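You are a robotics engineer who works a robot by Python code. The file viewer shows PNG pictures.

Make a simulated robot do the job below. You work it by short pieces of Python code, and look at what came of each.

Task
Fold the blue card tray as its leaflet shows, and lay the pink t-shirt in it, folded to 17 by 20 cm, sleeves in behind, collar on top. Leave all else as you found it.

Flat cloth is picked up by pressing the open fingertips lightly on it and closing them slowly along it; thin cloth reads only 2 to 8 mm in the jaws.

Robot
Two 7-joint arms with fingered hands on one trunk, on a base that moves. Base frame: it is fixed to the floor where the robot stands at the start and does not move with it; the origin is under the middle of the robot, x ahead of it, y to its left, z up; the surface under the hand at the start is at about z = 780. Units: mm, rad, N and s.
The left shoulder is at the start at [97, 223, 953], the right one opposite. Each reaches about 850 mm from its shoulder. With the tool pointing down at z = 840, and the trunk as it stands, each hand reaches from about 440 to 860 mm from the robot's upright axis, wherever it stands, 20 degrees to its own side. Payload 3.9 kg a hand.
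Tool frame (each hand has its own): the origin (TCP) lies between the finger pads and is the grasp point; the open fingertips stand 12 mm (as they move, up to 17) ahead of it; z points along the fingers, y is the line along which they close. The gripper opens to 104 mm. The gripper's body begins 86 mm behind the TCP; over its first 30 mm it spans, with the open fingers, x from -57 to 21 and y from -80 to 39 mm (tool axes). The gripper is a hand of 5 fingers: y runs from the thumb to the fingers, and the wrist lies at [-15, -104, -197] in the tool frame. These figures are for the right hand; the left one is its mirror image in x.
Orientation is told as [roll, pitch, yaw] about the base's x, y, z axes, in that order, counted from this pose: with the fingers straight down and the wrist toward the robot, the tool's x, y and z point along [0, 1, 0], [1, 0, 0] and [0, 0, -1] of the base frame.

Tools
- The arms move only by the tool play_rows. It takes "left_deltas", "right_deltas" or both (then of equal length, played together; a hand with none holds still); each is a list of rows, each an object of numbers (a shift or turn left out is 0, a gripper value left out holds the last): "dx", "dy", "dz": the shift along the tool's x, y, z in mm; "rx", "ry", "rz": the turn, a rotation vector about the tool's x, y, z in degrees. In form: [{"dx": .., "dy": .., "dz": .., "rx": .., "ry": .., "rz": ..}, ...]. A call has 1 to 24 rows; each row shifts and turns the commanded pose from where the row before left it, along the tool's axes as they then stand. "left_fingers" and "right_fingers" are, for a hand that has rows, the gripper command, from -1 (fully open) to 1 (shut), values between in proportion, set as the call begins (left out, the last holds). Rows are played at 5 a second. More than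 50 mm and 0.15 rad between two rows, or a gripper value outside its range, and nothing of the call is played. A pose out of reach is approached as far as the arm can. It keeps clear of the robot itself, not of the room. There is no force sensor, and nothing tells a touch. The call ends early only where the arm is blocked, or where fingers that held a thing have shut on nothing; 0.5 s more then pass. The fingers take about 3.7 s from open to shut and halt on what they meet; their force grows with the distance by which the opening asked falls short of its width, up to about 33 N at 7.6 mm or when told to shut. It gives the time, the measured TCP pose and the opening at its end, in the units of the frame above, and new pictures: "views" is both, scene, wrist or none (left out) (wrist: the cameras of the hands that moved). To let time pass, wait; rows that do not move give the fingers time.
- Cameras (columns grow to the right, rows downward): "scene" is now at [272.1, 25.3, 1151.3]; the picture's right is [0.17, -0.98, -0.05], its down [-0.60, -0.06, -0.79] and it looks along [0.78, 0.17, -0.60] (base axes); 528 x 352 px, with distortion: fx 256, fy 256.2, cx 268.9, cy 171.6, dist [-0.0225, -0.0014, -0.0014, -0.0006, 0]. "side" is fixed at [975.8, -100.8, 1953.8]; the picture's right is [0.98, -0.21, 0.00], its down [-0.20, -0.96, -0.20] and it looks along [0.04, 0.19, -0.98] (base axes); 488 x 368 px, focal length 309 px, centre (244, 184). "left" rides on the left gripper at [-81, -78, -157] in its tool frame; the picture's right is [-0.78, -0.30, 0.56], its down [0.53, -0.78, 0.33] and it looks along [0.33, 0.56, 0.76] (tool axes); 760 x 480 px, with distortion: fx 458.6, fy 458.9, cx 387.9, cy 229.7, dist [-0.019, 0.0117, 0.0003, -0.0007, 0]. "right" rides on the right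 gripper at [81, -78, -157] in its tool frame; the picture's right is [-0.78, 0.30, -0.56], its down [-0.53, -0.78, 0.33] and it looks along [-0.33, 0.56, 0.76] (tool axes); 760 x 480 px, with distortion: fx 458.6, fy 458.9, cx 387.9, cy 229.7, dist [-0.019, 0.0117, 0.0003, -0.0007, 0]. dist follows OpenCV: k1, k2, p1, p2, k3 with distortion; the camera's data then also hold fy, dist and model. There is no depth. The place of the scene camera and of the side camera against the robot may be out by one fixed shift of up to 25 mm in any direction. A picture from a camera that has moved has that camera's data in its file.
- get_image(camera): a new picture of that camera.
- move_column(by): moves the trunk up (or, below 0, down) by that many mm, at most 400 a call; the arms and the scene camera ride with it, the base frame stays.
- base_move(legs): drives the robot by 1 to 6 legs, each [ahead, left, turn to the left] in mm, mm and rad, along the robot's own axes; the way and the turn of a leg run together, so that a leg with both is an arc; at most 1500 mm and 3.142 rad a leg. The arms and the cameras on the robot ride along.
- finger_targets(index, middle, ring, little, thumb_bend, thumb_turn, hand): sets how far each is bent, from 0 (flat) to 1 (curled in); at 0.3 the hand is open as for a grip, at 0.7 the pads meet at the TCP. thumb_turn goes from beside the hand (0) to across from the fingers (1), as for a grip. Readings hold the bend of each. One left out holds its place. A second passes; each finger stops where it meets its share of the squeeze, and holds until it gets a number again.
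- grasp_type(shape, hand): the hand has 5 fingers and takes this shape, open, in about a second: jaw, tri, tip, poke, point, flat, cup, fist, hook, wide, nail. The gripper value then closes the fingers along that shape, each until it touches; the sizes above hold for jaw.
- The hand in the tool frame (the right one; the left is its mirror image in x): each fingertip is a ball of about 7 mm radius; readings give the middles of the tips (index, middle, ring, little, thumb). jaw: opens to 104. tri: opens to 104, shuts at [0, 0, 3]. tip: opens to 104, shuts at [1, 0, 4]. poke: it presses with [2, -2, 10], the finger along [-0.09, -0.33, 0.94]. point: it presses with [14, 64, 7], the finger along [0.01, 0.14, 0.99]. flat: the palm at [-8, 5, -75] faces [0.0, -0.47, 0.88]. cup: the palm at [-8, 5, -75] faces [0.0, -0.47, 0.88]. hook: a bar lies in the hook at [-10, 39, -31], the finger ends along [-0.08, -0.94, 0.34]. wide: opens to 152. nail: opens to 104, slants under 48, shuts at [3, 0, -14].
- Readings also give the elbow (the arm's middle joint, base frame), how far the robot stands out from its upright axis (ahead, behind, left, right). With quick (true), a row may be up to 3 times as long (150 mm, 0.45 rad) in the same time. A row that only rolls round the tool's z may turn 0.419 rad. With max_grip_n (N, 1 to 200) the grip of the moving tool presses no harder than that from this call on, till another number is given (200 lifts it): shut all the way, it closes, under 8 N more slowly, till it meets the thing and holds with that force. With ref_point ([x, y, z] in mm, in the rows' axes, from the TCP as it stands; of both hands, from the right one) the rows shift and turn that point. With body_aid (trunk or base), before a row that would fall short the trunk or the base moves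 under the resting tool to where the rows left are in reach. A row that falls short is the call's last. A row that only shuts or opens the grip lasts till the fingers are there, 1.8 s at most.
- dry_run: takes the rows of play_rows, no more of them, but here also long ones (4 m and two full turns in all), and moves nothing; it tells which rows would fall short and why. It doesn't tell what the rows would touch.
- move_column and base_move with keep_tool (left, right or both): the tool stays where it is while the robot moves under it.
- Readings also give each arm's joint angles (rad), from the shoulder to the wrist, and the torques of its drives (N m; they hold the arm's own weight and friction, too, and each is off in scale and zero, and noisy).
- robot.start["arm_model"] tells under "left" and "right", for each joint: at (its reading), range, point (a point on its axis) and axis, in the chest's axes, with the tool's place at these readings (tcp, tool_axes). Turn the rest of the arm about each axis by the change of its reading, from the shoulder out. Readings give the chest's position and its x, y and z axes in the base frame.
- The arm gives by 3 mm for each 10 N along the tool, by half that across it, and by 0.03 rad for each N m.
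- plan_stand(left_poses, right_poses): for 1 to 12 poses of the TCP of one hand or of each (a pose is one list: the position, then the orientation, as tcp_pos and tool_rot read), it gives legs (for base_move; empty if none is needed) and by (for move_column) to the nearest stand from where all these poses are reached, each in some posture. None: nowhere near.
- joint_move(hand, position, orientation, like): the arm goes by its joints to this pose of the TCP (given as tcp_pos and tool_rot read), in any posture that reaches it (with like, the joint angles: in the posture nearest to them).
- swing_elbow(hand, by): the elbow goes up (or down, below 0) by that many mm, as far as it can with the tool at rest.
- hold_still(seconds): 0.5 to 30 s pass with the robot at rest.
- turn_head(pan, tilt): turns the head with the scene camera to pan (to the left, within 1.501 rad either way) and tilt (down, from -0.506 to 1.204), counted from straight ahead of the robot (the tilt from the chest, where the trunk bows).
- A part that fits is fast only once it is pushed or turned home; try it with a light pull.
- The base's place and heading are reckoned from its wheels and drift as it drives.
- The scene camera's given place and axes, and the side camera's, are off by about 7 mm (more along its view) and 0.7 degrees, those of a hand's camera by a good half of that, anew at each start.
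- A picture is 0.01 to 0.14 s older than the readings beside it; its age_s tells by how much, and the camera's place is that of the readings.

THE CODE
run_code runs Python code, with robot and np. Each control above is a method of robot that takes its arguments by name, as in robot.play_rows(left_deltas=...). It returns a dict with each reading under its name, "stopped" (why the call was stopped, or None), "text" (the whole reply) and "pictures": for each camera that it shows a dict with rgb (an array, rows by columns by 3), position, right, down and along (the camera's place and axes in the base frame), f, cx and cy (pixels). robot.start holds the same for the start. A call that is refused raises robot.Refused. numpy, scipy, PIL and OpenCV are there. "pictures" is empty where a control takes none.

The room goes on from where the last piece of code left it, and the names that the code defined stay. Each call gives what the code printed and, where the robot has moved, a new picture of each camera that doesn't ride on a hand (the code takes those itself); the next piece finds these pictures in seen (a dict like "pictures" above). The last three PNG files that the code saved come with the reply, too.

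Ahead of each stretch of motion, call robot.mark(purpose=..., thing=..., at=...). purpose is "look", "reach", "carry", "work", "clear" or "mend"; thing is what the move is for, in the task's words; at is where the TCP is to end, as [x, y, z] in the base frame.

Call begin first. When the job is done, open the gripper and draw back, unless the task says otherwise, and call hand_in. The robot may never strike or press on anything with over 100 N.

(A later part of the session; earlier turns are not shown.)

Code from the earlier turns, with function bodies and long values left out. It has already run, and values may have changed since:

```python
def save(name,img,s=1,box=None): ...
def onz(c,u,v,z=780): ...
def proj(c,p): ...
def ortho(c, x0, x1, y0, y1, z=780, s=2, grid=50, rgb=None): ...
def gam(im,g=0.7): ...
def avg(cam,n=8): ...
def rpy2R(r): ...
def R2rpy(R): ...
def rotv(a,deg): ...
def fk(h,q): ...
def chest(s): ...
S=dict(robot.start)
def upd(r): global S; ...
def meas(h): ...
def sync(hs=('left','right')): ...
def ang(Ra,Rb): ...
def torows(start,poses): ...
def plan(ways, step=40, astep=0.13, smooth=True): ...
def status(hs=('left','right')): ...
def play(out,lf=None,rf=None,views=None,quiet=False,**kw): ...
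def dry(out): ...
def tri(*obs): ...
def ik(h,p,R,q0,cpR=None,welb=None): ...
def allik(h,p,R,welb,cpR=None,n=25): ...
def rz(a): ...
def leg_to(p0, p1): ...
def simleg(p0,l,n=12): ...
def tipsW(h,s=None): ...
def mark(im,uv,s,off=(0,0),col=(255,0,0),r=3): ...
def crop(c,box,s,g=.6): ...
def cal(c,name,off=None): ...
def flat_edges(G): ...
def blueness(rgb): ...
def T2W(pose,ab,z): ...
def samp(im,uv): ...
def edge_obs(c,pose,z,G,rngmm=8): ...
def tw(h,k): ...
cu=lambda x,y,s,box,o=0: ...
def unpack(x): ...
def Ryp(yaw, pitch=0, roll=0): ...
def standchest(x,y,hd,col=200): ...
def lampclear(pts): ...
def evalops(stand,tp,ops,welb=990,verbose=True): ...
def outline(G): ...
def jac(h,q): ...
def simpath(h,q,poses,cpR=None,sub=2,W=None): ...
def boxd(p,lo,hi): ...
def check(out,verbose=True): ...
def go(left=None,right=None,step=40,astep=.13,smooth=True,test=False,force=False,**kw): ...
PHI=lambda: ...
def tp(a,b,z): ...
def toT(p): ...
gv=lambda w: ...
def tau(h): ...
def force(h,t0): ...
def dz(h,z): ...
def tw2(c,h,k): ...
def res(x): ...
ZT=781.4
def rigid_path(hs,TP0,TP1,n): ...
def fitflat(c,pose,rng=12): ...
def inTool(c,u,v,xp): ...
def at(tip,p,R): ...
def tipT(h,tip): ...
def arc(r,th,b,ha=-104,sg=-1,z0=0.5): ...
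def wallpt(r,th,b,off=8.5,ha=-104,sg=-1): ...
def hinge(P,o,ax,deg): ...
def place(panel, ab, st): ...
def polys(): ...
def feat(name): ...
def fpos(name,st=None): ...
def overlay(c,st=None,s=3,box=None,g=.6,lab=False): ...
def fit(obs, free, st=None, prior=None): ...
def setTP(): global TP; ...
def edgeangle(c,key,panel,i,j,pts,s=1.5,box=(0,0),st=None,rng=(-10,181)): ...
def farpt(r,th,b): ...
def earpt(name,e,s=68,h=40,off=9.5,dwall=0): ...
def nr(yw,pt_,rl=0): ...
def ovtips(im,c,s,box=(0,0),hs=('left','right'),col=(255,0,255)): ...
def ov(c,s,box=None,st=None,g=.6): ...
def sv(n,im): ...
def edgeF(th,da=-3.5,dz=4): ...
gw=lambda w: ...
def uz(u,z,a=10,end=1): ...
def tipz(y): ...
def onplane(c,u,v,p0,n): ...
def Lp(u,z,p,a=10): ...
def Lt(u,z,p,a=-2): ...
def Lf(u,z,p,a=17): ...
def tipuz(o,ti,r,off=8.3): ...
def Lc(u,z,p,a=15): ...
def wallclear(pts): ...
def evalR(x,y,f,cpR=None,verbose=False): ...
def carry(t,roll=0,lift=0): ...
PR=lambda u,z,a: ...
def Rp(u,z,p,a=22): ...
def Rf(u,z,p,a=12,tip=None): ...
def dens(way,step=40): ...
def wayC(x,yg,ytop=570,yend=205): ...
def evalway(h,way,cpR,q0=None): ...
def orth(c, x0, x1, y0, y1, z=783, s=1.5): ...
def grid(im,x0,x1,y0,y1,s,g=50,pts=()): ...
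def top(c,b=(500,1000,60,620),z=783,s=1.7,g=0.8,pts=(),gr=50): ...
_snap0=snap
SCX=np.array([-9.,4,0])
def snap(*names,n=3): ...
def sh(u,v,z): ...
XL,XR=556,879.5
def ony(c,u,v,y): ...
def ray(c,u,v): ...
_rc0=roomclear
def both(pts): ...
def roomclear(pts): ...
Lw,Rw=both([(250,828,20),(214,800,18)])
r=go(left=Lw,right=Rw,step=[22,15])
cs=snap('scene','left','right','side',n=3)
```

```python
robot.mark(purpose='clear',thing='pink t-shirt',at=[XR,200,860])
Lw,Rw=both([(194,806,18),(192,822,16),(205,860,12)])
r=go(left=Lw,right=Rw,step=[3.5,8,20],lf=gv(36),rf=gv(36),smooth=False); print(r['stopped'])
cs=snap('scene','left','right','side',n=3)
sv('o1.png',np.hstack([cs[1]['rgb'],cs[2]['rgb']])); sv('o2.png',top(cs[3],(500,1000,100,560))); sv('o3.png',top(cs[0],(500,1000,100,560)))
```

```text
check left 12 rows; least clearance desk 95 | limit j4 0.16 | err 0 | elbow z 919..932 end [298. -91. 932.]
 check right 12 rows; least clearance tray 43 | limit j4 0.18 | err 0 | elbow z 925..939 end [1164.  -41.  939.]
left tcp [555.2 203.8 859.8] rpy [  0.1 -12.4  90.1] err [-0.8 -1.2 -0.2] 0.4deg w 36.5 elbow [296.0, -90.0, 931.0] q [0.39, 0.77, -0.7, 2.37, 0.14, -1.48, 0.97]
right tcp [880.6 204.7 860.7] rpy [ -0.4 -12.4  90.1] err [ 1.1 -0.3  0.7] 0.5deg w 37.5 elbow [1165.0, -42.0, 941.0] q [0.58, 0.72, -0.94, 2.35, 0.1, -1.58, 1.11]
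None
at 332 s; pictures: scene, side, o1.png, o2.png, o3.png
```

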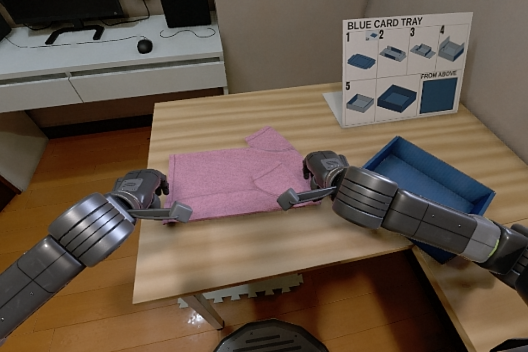

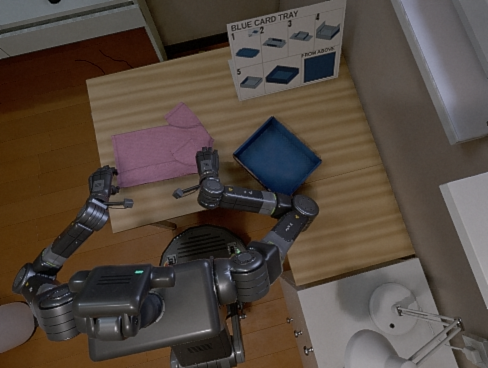

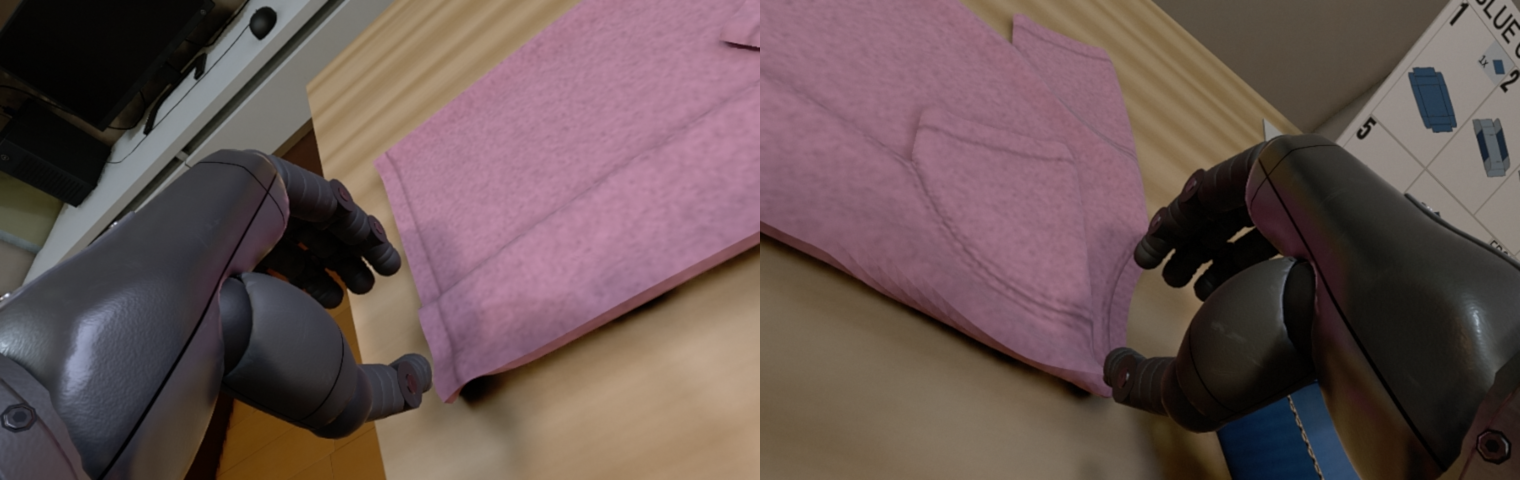

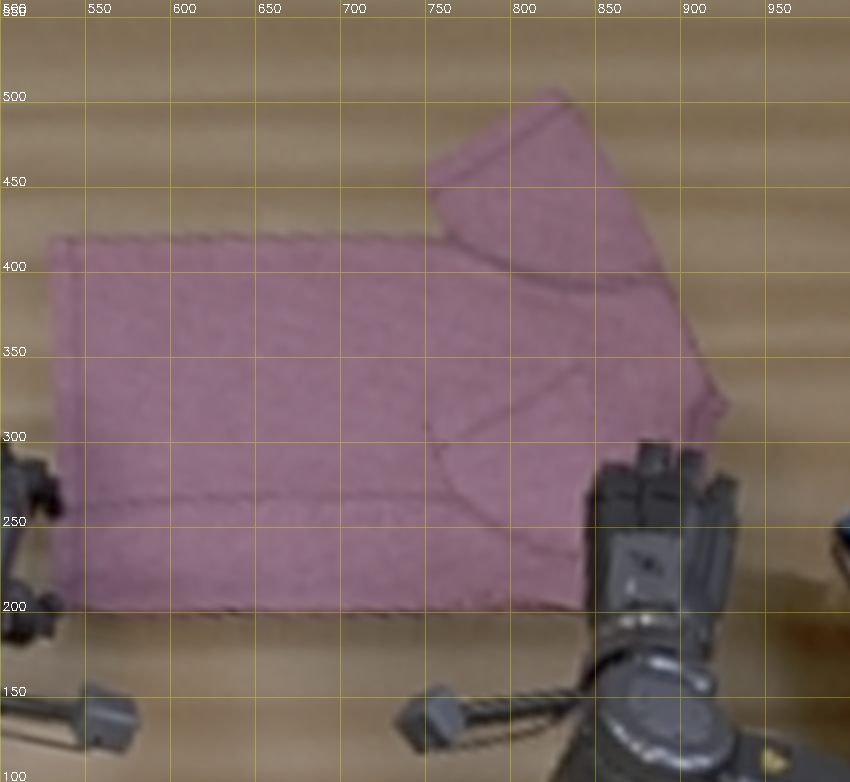

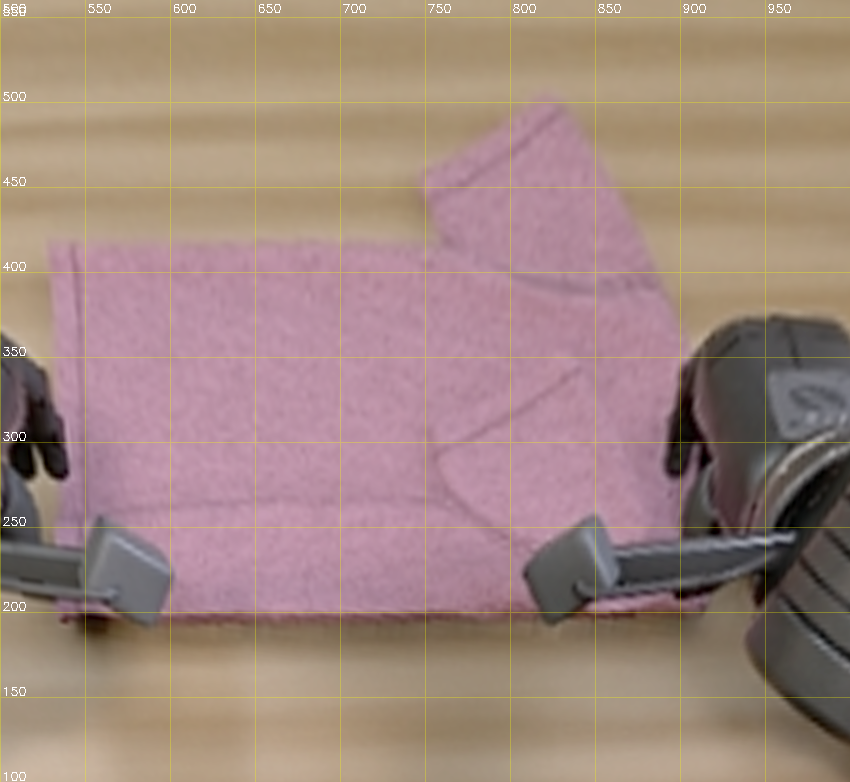

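```python
sv('o1.png',top(cs[1],(510,760,160,440),z=784,s=3.2,g=0.7,gr=20)); sv('o2.png',top(cs[2],(690,950,160,520),z=784,s=3,g=0.7,gr=20))
def pinkm(im):
    im=im.astype(float); R,G,B=im[...,0],im[...,1],im[...,2]
    return (B-G)/(R+G+B+1)
for nm,c in zip(['scene','left','right','side'],cs):
    for x in (560,600,650,700,750,800):
        im=orth(c,x-4,x+4,150,560,z=784,s=2); m=pinkm(im).mean(1); ys=560-np.arange(len(m))/2
        k=np.where(m>-0.012)[0]
        k=[i for i in k if im[i].mean()>25]
        if len(k): print(nm,x,'y from %.1f to %.1f'%(ys[max(k)],ys[min(k)]),end=' | ')
    print(np.round(c['position']))
```

```text
scene 560 y from 197.5 to 417.0 | scene 600 y from 195.0 to 416.5 | scene 650 y from 195.5 to 417.0 | scene 700 y from 195.5 to 417.0 | scene 750 y from 197.0 to 458.5 | scene 800 y from 198.0 to 488.0 | [ 736. -112. 1323.]
left 560 y from 199.5 to 423.0 | left 600 y from 196.0 to 423.5 | left 650 y from 196.5 to 424.0 | left 700 y from 202.5 to 424.0 | left 750 y from 272.5 to 386.0 | [639.  93. 999.]
right 700 y from 248.0 to 401.5 | right 750 y from 198.0 to 465.0 | right 800 y from 199.0 to 490.0 | [800.  94. 997.]
side 560 y from 150.5 to 421.5 | side 600 y from 198.5 to 421.0 | side 650 y from 198.5 to 421.5 | side 700 y from 198.5 to 421.5 | side 750 y from 150.5 to 461.0 | side 800 y from 201.0 to 492.0 | [ 972. -105. 1951.]
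at 332 s; pictures: o1.png, o2.png
```

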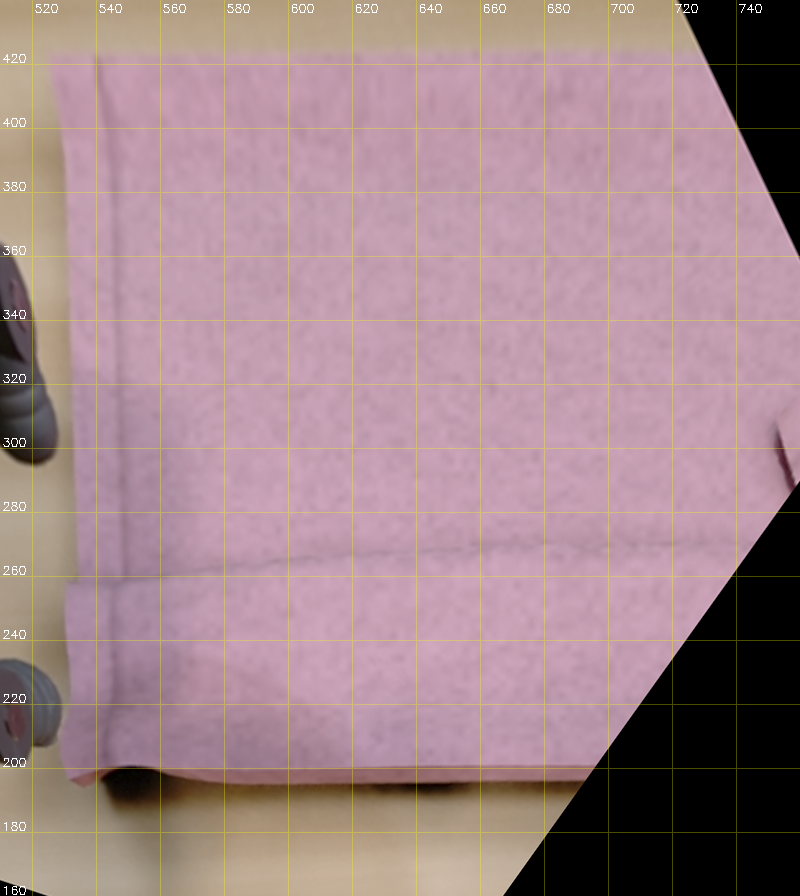

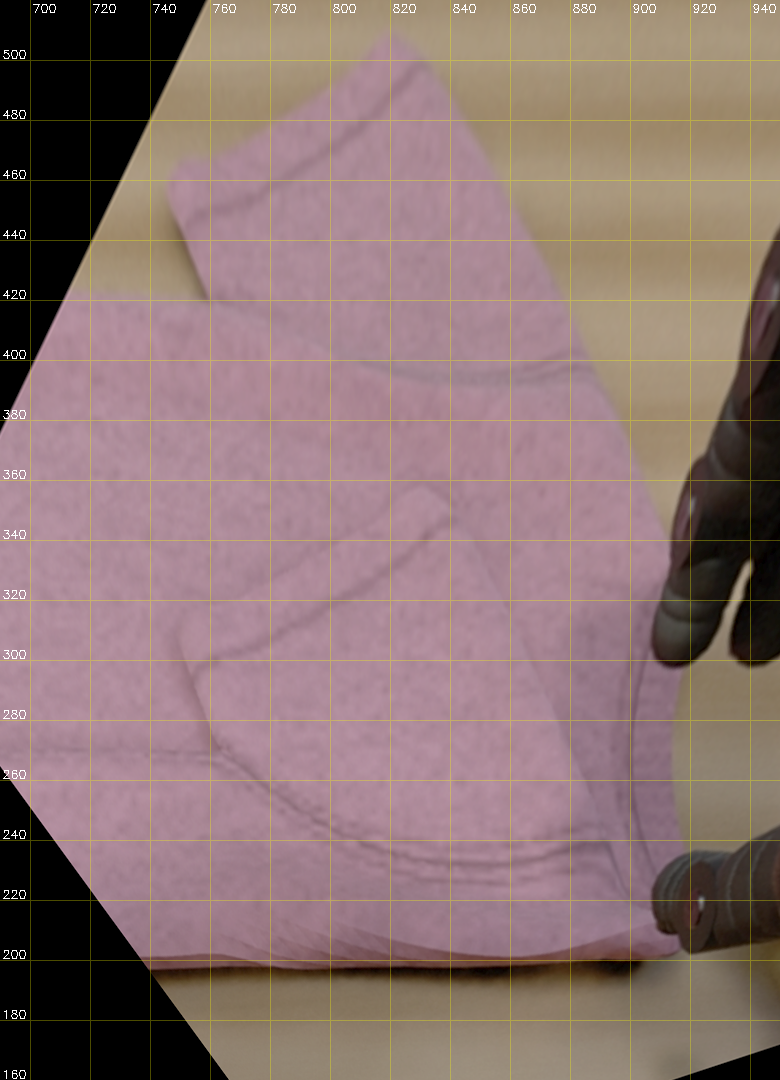

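```python
Rg=Ryp(90,0.6)
robot.mark(purpose='reach',thing='pink t-shirt, far hem corner and far sleeve',at=[809,469,790])
Lw=[((553,380,850),Ryp(90,2)),((552,392,812),Rg),((552,392,804),Rg)]
Rw=[((815,455,850),Ryp(90,2)),((809,468,812),Rg),((809,468,804),Rg)]
r=go(left=Lw,right=Rw,step=[40,20,8],test=True)
if 'every row' in r['text']:
    r=go(left=Lw,right=Rw,step=[40,20,8],lf=gv(26),rf=gv(26)); print(r['stopped'])
    cs=snap('scene','left','right','side',n=3)
    tl,tr=tipsW('left'),tipsW('right'); print(np.round(tl,1)[[0,1,4]],np.round(tr,1)[[0,1,4]])
    sv('o1.png',np.hstack([cs[1]['rgb'],cs[2]['rgb']]))
    sv('o2.png',np.hstack([top(cs[1],(500,660,320,460),z=785,s=4,pts=tl,gr=20),top(cs[2],(720,880,400,540),z=785,s=4,pts=tr,gr=20)]))
```

```text
check left 13 rows; least clearance desk 111 | limit j4 0.26 | err 0 | elbow z 933..959 end [383.  30. 950.]
 check right 13 rows; least clearance tray 40 | limit j4 0.33 | err 0 | elbow z 941..1003 end [983. 103. 998.]
dry: every row is in reach
left fingertips at the last pose, as now bent (base frame): [[558.0, 417.0, 802.0], [541.0, 417.0, 802.0], [525.0, 417.0, 805.0], [509.0, 419.0, 818.0], [552.0, 366.0, 802.0]]
right fingertips at the last pose, as now bent (base frame): [[804.0, 493.0, 802.0], [821.0, 493.0, 803.0], [837.0, 493.0, 807.0], [853.0, 494.0, 819.0], [810.0, 442.0, 803.0]]
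 check left 13 rows; least clearance desk 111 | limit j4 0.26 | err 0 | elbow z 933..959 end [383.  30. 950.]
 check right 13 rows; least clearance tray 40 | limit j4 0.33 | err 0 | elbow z 941..1003 end [983. 103. 998.]
left tcp [551.5 391.8 805.7] rpy [ 0.  -1.1 89.9] err [-0.5 -0.2  1.7] 0.5deg w 25.5 elbow [378.0, 29.0, 949.0] q [0.8, 0.47, -0.74, 1.48, 0.43, -1.24, 0.63]
right tcp [810.4 467.4 806.1] rpy [-0.3 -1.  89.9] err [ 1.4 -0.6  2.1] 0.5deg w 25.0 elbow [987.0, 102.0, 993.0] q [1.06, 0.13, -0.92, 0.96, 0.39, -1.12, 0.7]
None
[[558.3 411.8 802.1]
 [540.2 411.7 802.3]
 [551.4 371.3 802.4]] [[804.9 487.4 802. ]
 [821.5 487.2 802.5]
 [811.  446.2 801.9]]
at 335 s; pictures: scene, side, o1.png, o2.png
```

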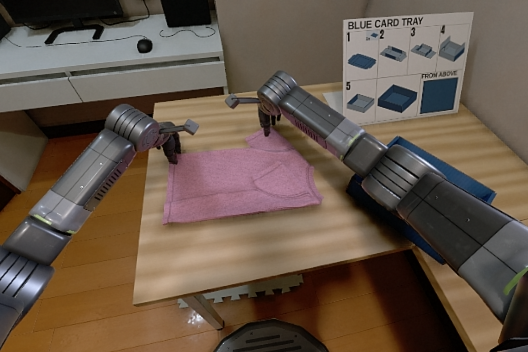

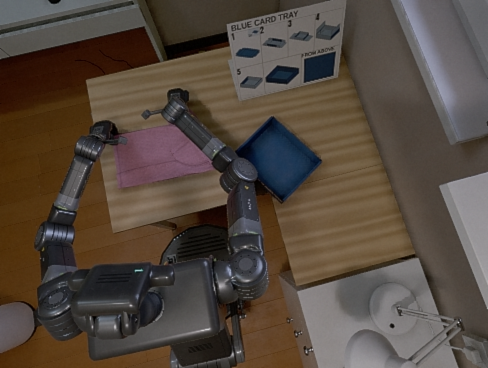

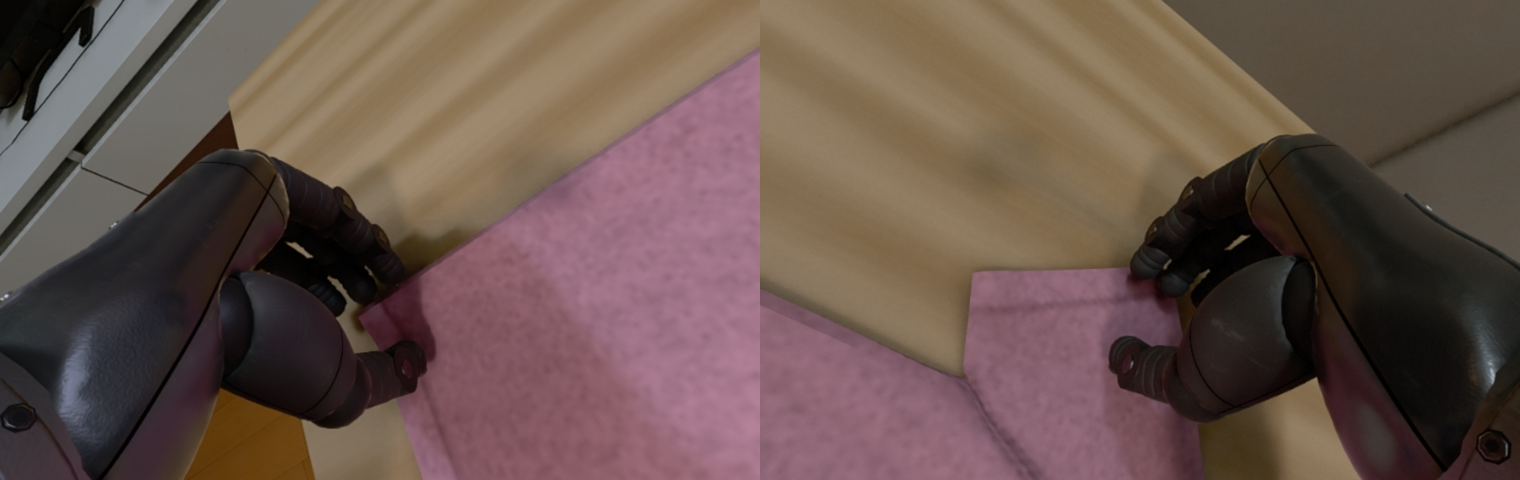

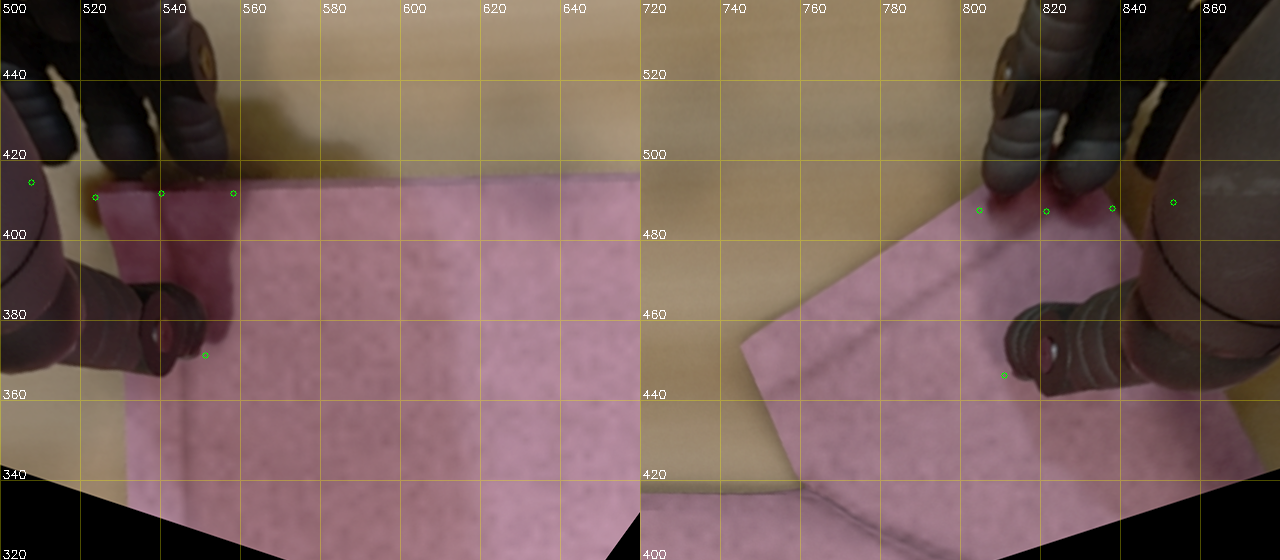

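```python
Lw=[((551,385,797),Rg),((551,385,790.0),Rg)]
Rw=[((809,464,797),Rg),((809,464,789.7),Rg)]
r=go(left=Lw,right=Rw,step=[10,4]); print(r['stopped'])
tl,tr=tipsW('left'),tipsW('right'); print(np.round(tl,1)[[0,1,4]],np.round(tr,1)[[0,1,4]])
c0=snap('left','right',n=2)
eL=meas('left')[0][2]-790; eR=meas('right')[0][2]-789.7
if eL>2.5 and eR>2.5:
    r=robot.play_rows(left_deltas=[{}],right_deltas=[{}],left_fingers=1,right_fingers=1); upd(r); print(r['stopped'],r['time_s'])
    status()
cs=snap('scene','left','right','side',n=3)
sv('o1.png',np.vstack([np.hstack([crop(c[0],(290,210,510,440),2.4),crop(c[1],(270,210,490,440),2.4)]) for c in (c0,cs[1:3])]))
sv('o2.png',top(cs[0],(500,1000,100,560)))
```

```text
check left 3 rows; least clearance desk 103 | limit j6 0.77 | err 0 | elbow z 943..945 end [379.  23. 943.]
 check right 3 rows; least clearance tray 87 | limit j2 0.52 | err 0 | elbow z 988..990 end [983. 100. 988.]
left tcp [551.2 384.8 793.3] rpy [ 0.  -1.1 89.9] err [ 0.2 -0.2  3.3] 0.5deg w 26.2 elbow [377.0, 22.0, 943.0] q [0.77, 0.47, -0.75, 1.49, 0.41, -1.23, 0.64]
right tcp [810.5 464.1 794. ] rpy [-0.3 -1.2 89.9] err [1.5 0.1 4.3] 0.7deg w 25.5 elbow [987.0, 98.0, 988.0] q [1.04, 0.13, -0.92, 0.96, 0.37, -1.09, 0.7]
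None
[[558.  404.8 789.7]
 [539.9 404.7 789.9]
 [551.1 364.3 790. ]] [[805.  484.1 790. ]
 [821.6 484.  790.5]
 [811.3 443.  790.6]]
None 338.7
left tcp [550.7 384.7 793.6] rpy [-0.1 -1.1 89.9] err [-0.3 -0.3  3.6] 0.5deg w 0.0 elbow [376.0, 22.0, 943.0] q [0.77, 0.47, -0.74, 1.49, 0.41, -1.23, 0.64]
right tcp [810.  463.8 793.1] rpy [-0.3 -1.1 89.9] err [ 1.  -0.2  3.4] 0.6deg w 0.0 elbow [987.0, 98.0, 988.0] q [1.04, 0.13, -0.92, 0.96, 0.37, -1.09, 0.7]
at 339 s; pictures: scene, side, o1.png, o2.png
```

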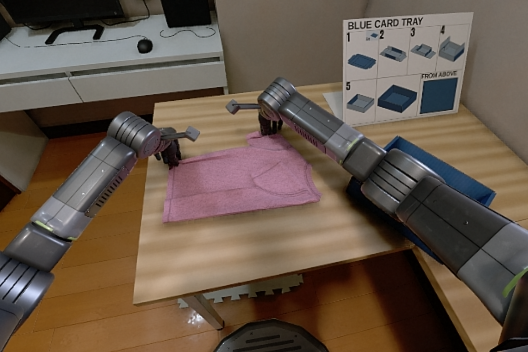

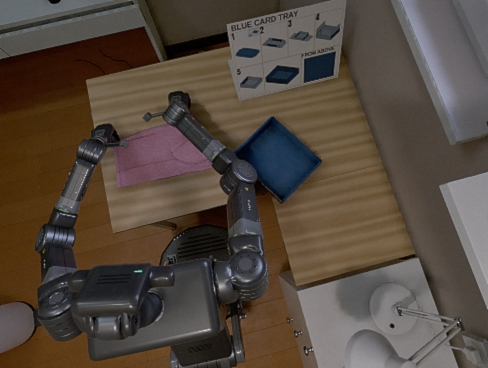

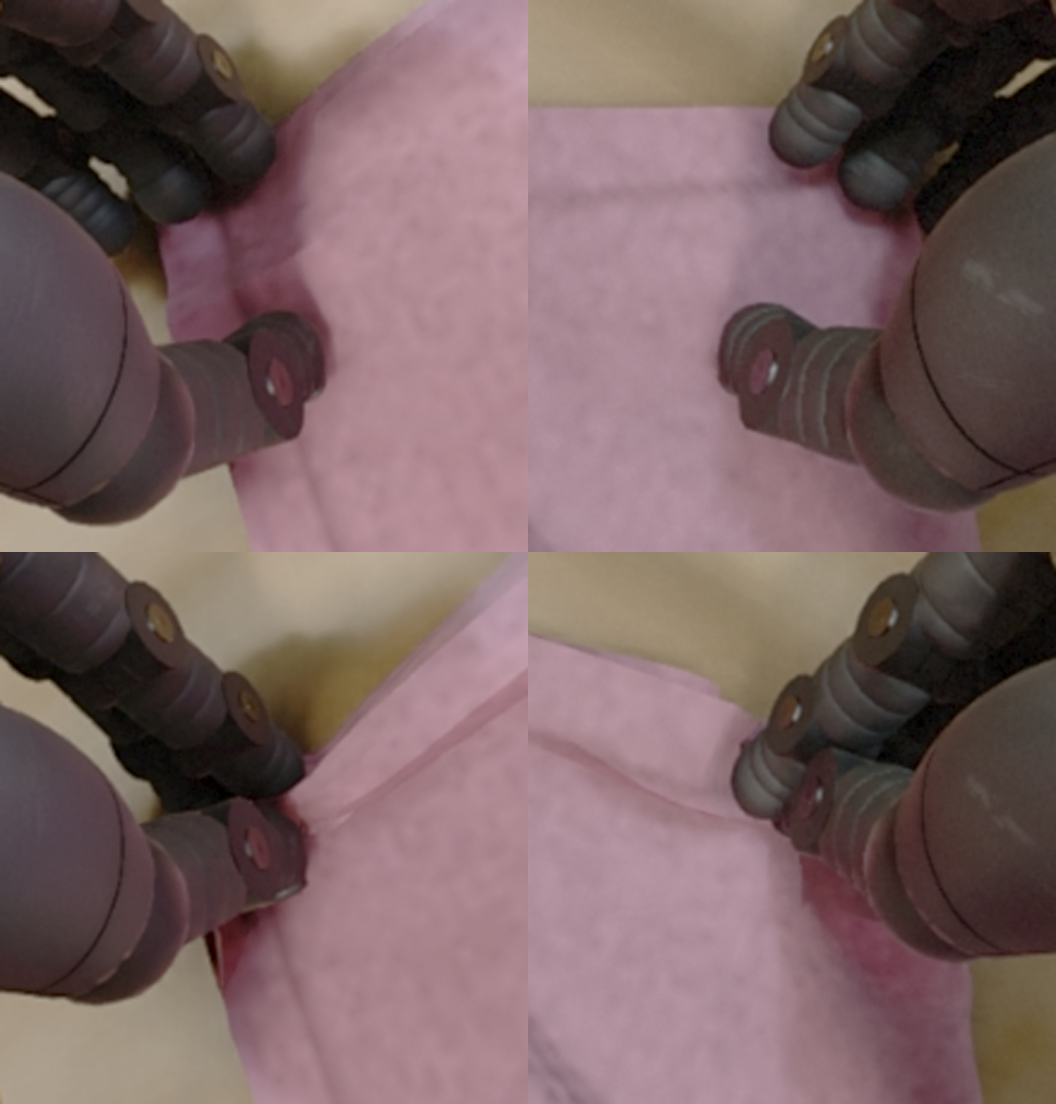

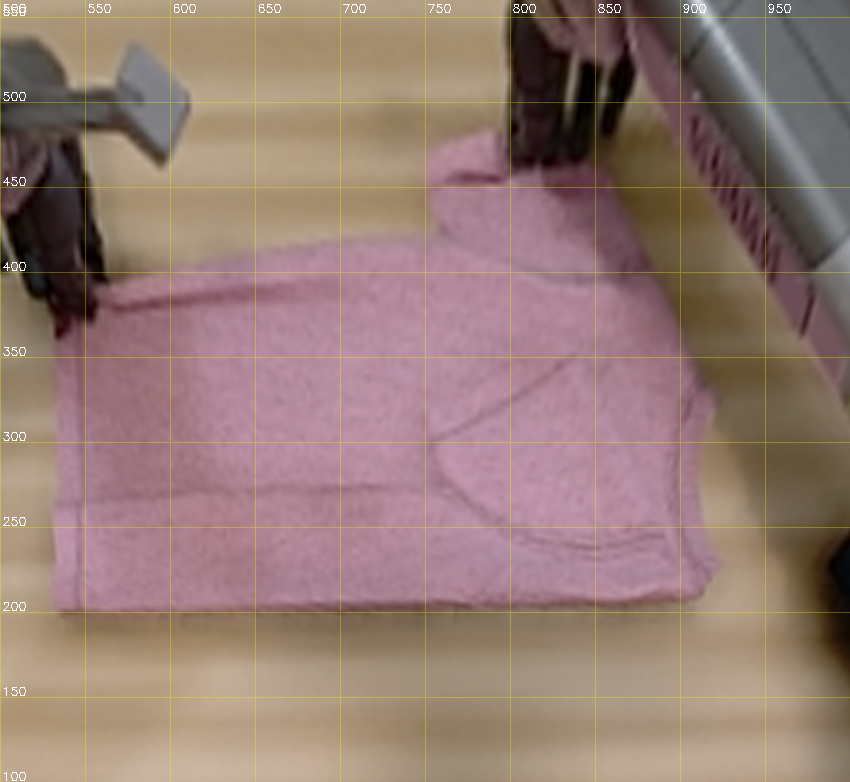

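```python
def arcs(ths):
    L=[];R=[]
    for th in ths:
        t=th/180; c=np.cos(np.radians(th)); s_=np.sin(np.radians(th)); f=(1-c)/2
        Rr_=Ryp(90+5*t,0.6+27*t)
        L.append(((551+4*f,385+(331-385)*f,793+11*f+24*s_),Rr_))
        R.append(((810+12*f,464+(288-464)*f,793+16*f+72*s_),Rr_))
    return L,R
robot.mark(purpose='work',thing='pink t-shirt, fold the second side and sleeve in',at=[822,288,809])
Lw,Rw=arcs([15,30,45,60,75,90,105])
r=go(left=Lw,right=Rw,step=16,smooth=False); print(r['stopped'])
cs=snap('scene','left','right','side',n=3)
sv('o1.png',np.hstack([cs[1]['rgb'],cs[2]['rgb']])); sv('o3.png',crop(cs[0],(130,80,370,260),4,0.8))
```

```text
check left 14 rows; least clearance desk 92 | limit j4 0.70 | err 0 | elbow z 920..943 end [352. -29. 920.]
 check right 14 rows; least clearance tray 45 | limit j2 0.54 | err 0 | elbow z 945..988 end [1083.   39.  945.]
left tcp [553.7 350.1 824.9] rpy [ -0.2 -16.7  92.7] err [ 0.2 -0.9  1.8] 0.4deg w 0.0 elbow [350.0, -30.0, 919.0] q [0.58, 0.56, -0.72, 1.84, 0.09, -1.18, 0.86]
right tcp [818.4 351.9 874.8] rpy [ -0.3 -16.7  92.7] err [ 0.8 -1.3  2.2] 0.6deg w 0.0 elbow [1087.0, 40.0, 950.0] q [0.83, 0.45, -0.96, 1.84, 0.14, -1.36, 0.97]
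None
at 342 s; pictures: scene, side, o1.png, o3.png
```

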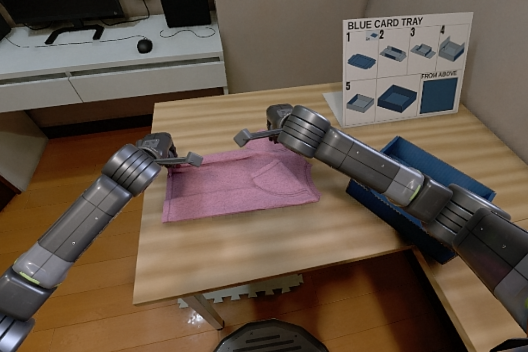

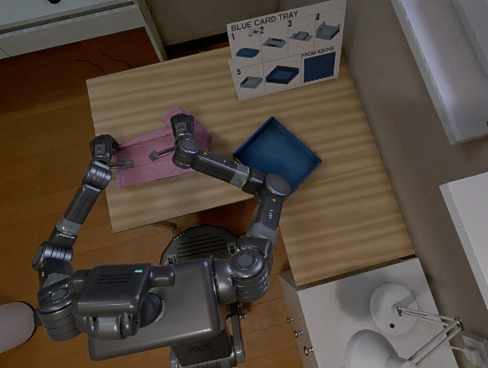

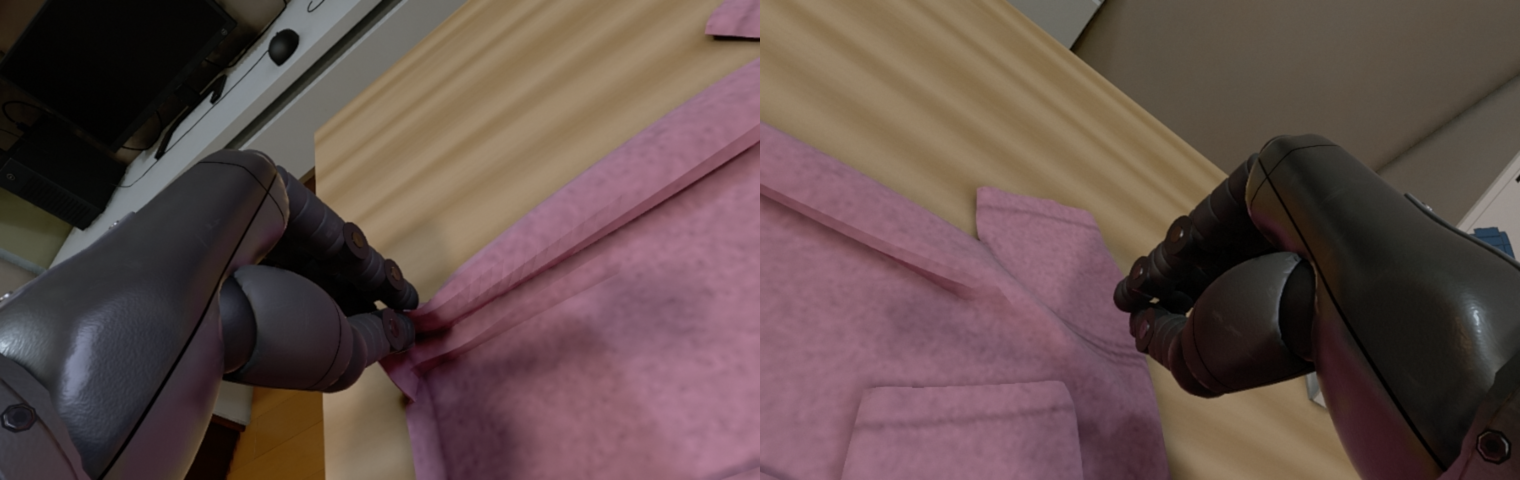

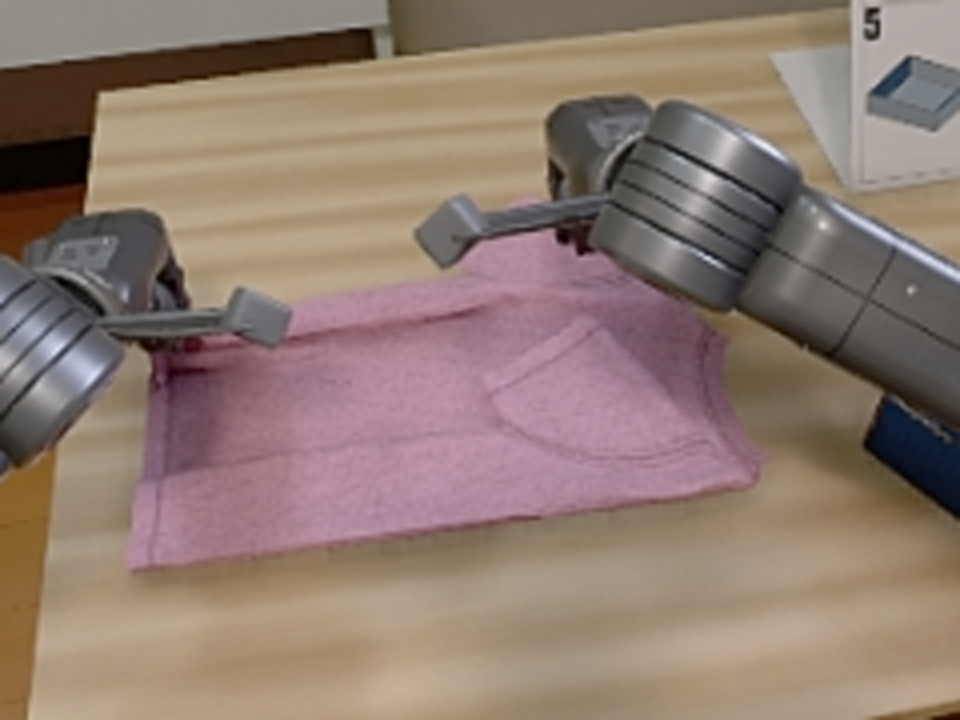

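```python
sv('o1.png',top(cs[2],(690,950,280,560),z=786,s=3,g=0.7,gr=20)); sv('o2.png',top(cs[3],(500,1000,100,560))); sv('o3.png',top(cs[0],(500,1000,100,560)))
```

```text
at 342 s; pictures: o1.png, o2.png, o3.png
```

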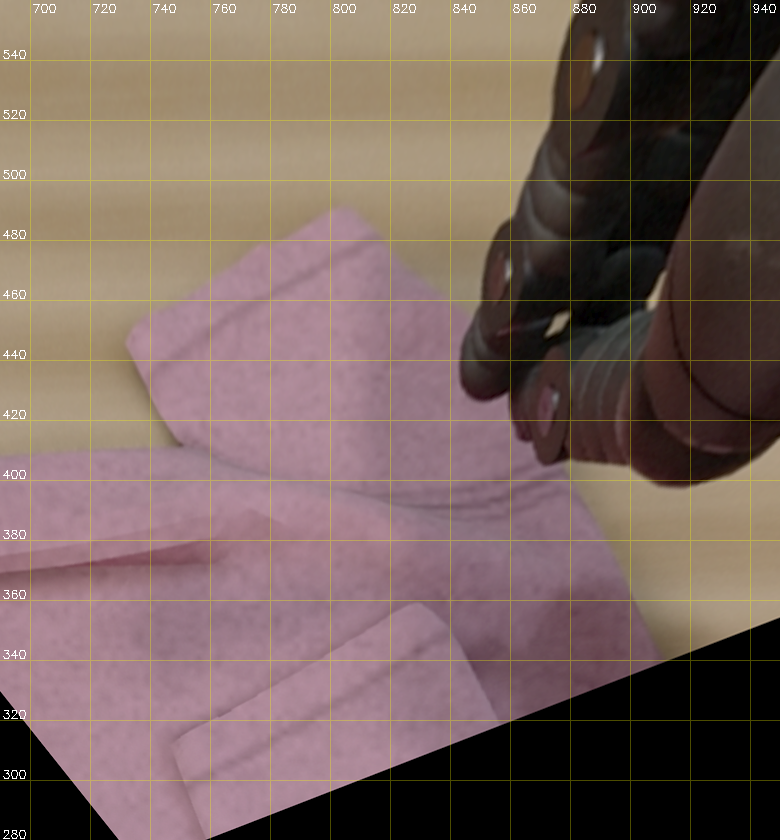

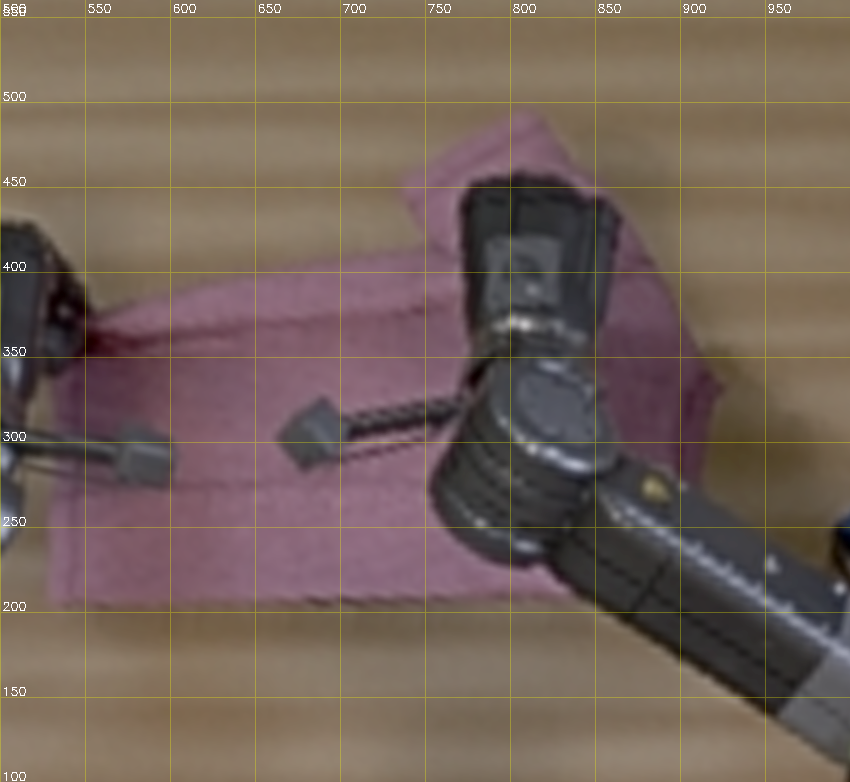

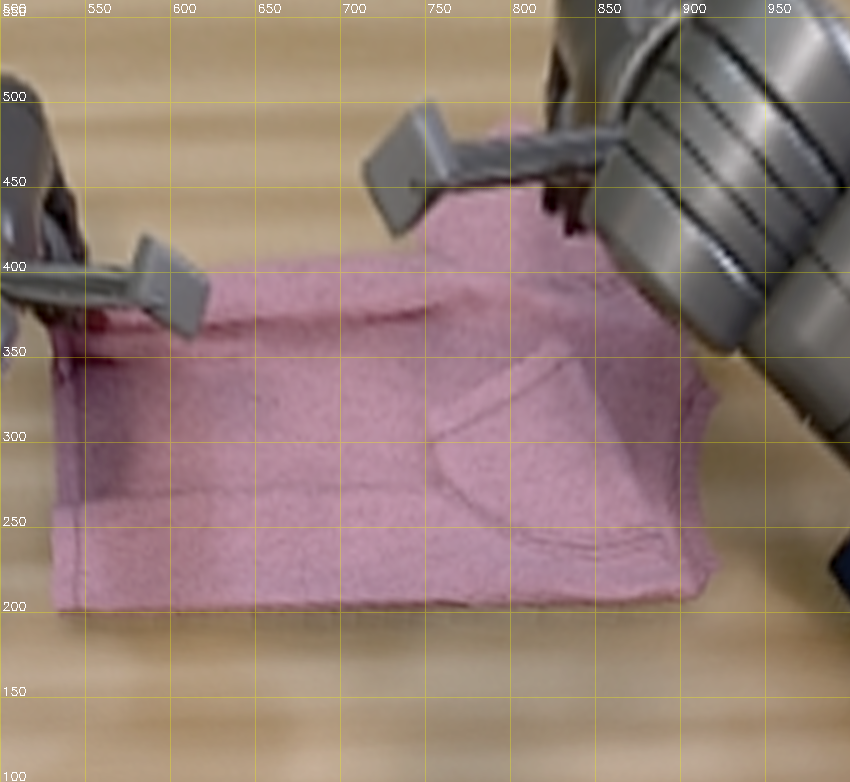

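```python
robot.mark(purpose='mend',thing='pink t-shirt, pinch the far sleeve again',at=[797,446,790])
Rg=Ryp(90,0.3)
Rw=[((799,440,835),Ryp(90,2)),((796,446,805),Rg),((796,446,789.7),Rg)]
r=go(right=Rw,step=[18,12,5],rf=gv(44)); print(r['stopped'])
tr=tipsW('right'); print(np.round(tr,1)[[0,1,4]])
c0=snap('right',n=2)
sv('o1.png',c0[0]['rgb']); sv('o2.png',top(c0[0],(720,880,380,520),z=785,s=4,pts=tr,gr=20))
```

```text
check right 13 rows; least clearance tray 56 | limit j2 0.54 | err 0 | elbow z 957..989 end [988.  95. 982.]
right tcp [797.1 445.5 793.8] rpy [-0.2 -0.4 90.1] err [ 1.1 -0.5  4.1] 0.2deg w 44.0 elbow [991.0, 94.0, 982.0] q [1.02, 0.14, -0.94, 1.04, 0.37, -1.15, 0.75]
None
[[791.4 474.2 790. ]
 [808.9 474.4 790.5]
 [797.2 415.7 790.5]]
Traceback (most recent call last):
  File "code175", line 7, in <module>
    sv('o1.png',c0[0]['rgb']); sv('o2.png',top(c0[0],(720,880,380,520),z=785,s=4,pts=tr,gr=20))
                ~~^^^
KeyError: 0
at 345 s; pictures: scene, side
```

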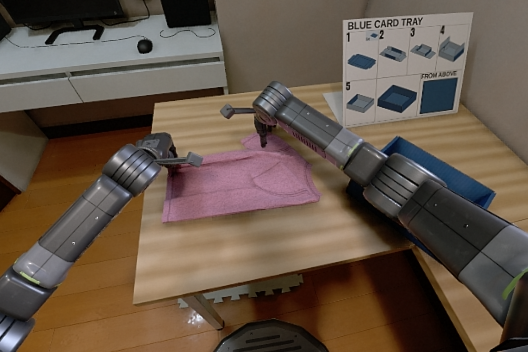

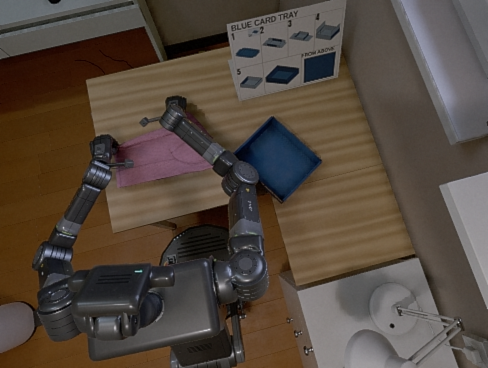

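```python
def snap(*names,n=3):
    o=_snap0(*names,n=n)
    if isinstance(o,dict): o=[o]
    for nm,c in zip(names,o):
        if nm=='scene': c['position']=np.array(c['position'])+SCX
    return o
c0=snap('right',n=2)
sv('o1.png',c0[0]['rgb']); sv('o2.png',top(c0[0],(720,880,380,520),z=785,s=4,pts=tr,gr=20))
```

```text
at 345 s; pictures: o1.png, o2.png
```

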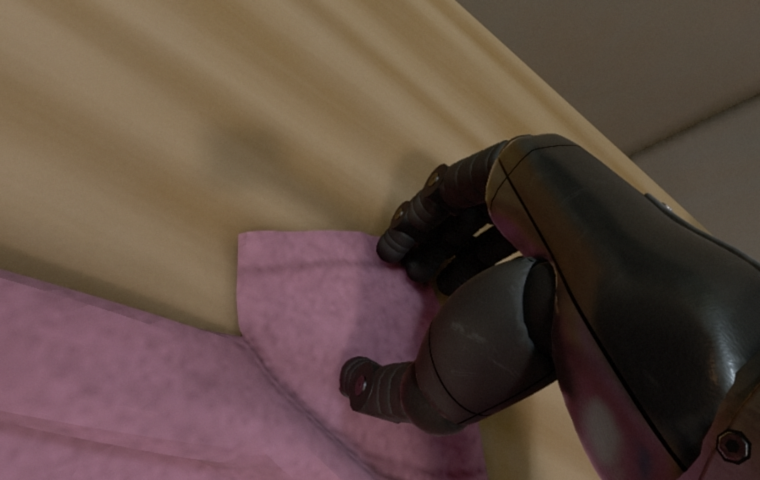

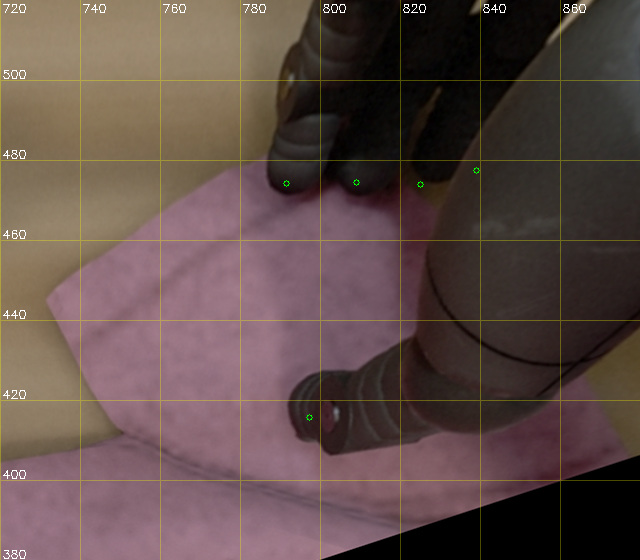

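```python
r=robot.play_rows(right_deltas=[{}],right_fingers=1); upd(r); print(r['stopped'],r['time_s'])
status(('right',)); print(S['right_fingertips'],S['left_fingertips'])
c0=snap('right',n=2)
sv('o1.png',crop(c0[0],(230,190,490,440),3.5))
```

```text
None 348.3
right tcp [795.6 445.6 794.5] rpy [-0.2 -0.5 90.2] err [-0.4 -0.4  4.8] 0.3deg w 0.0 elbow [990.0, 94.0, 982.0] q [1.02, 0.14, -0.94, 1.04, 0.37, -1.15, 0.75]
[[7.6, 1.8, 4.1], [-11.3, 0.9, 4.6], [-28.2, 0.1, 0.0], [-43.5, 2.2, -11.4], [-1.4, -8.8, 3.8]] [[-7.2, 4.7, 5.4], [11.9, 3.0, 3.4], [26.8, -1.3, 0.9], [42.4, 0.9, -12.3], [0.8, -6.6, 2.8]]
at 348 s; pictures: scene, side, o1.png
```

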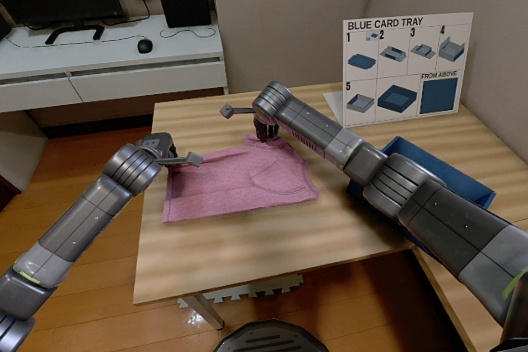

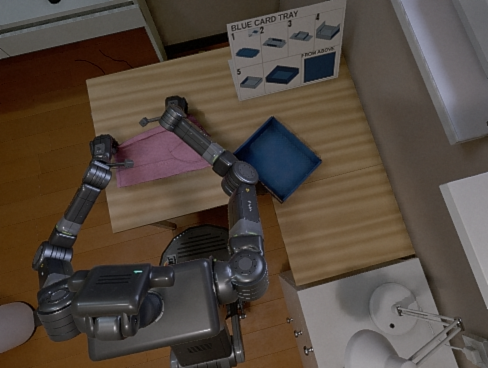

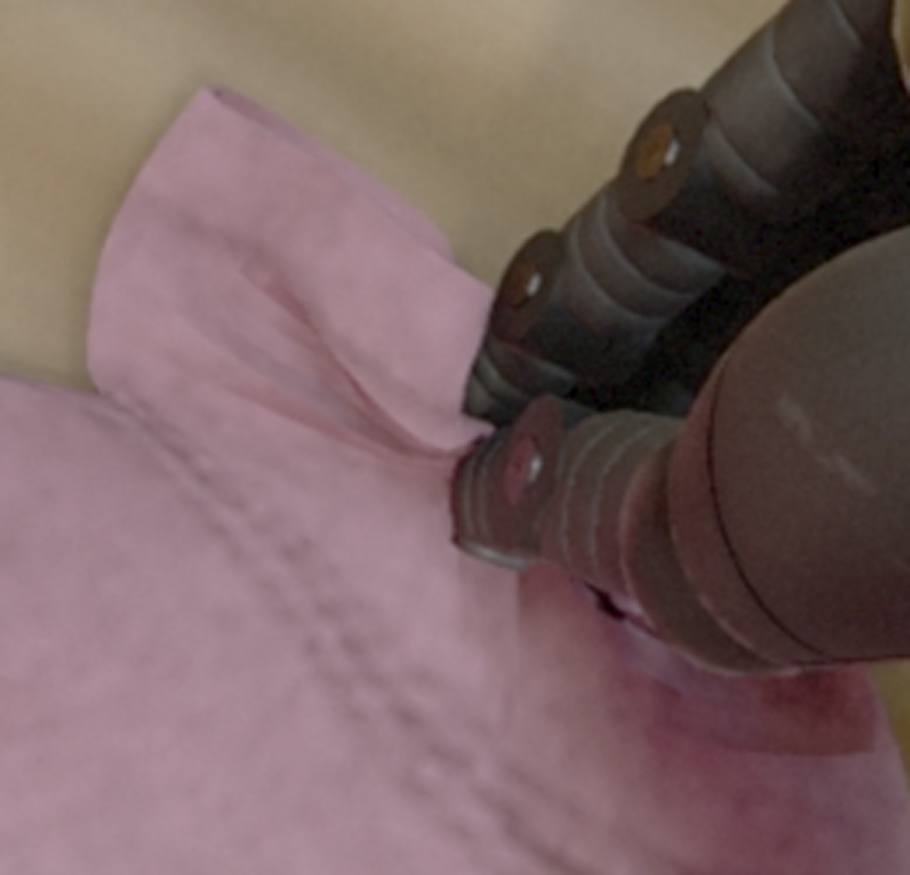

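```python
def arcR(ths,y1=306,x1=813):
    R=[]
    for th in ths:
        t=th/180; c=np.cos(np.radians(th)); s_=np.sin(np.radians(th)); f=(1-c)/2
        R.append(((796+(x1-796)*f,446+(y1-446)*f,793+16*f+62*s_),Ryp(90+5*t,0.6+27*t)))
    return R
robot.mark(purpose='work',thing='pink t-shirt, fold the second side and sleeve in',at=[813,306,809])
r=go(right=arcR([15,30,45,60,75,90,105]),step=20,smooth=False); print(r['stopped'])
cs=snap('scene','left','right','side',n=3)
sv('o1.png',np.hstack([cs[1]['rgb'],cs[2]['rgb']])); sv('o3.png',crop(cs[0],(130,80,370,260),4,0.8)); sv('o2.png',top(cs[3],(500,1000,100,560)))
```

```text
check right 7 rows; least clearance tray 47 | limit j2 0.57 | err 0 | elbow z 946..980 end [1075.   43.  946.]
right tcp [808.2 356.9 864.9] rpy [ -0.3 -16.4  92.7] err [ 1.5 -1.   1.9] 0.4deg w 0.0 elbow [1076.0, 43.0, 947.0] q [0.83, 0.41, -0.97, 1.79, 0.12, -1.34, 0.97]
None
at 350 s; pictures: scene, side, o1.png, o3.png, o2.png
```

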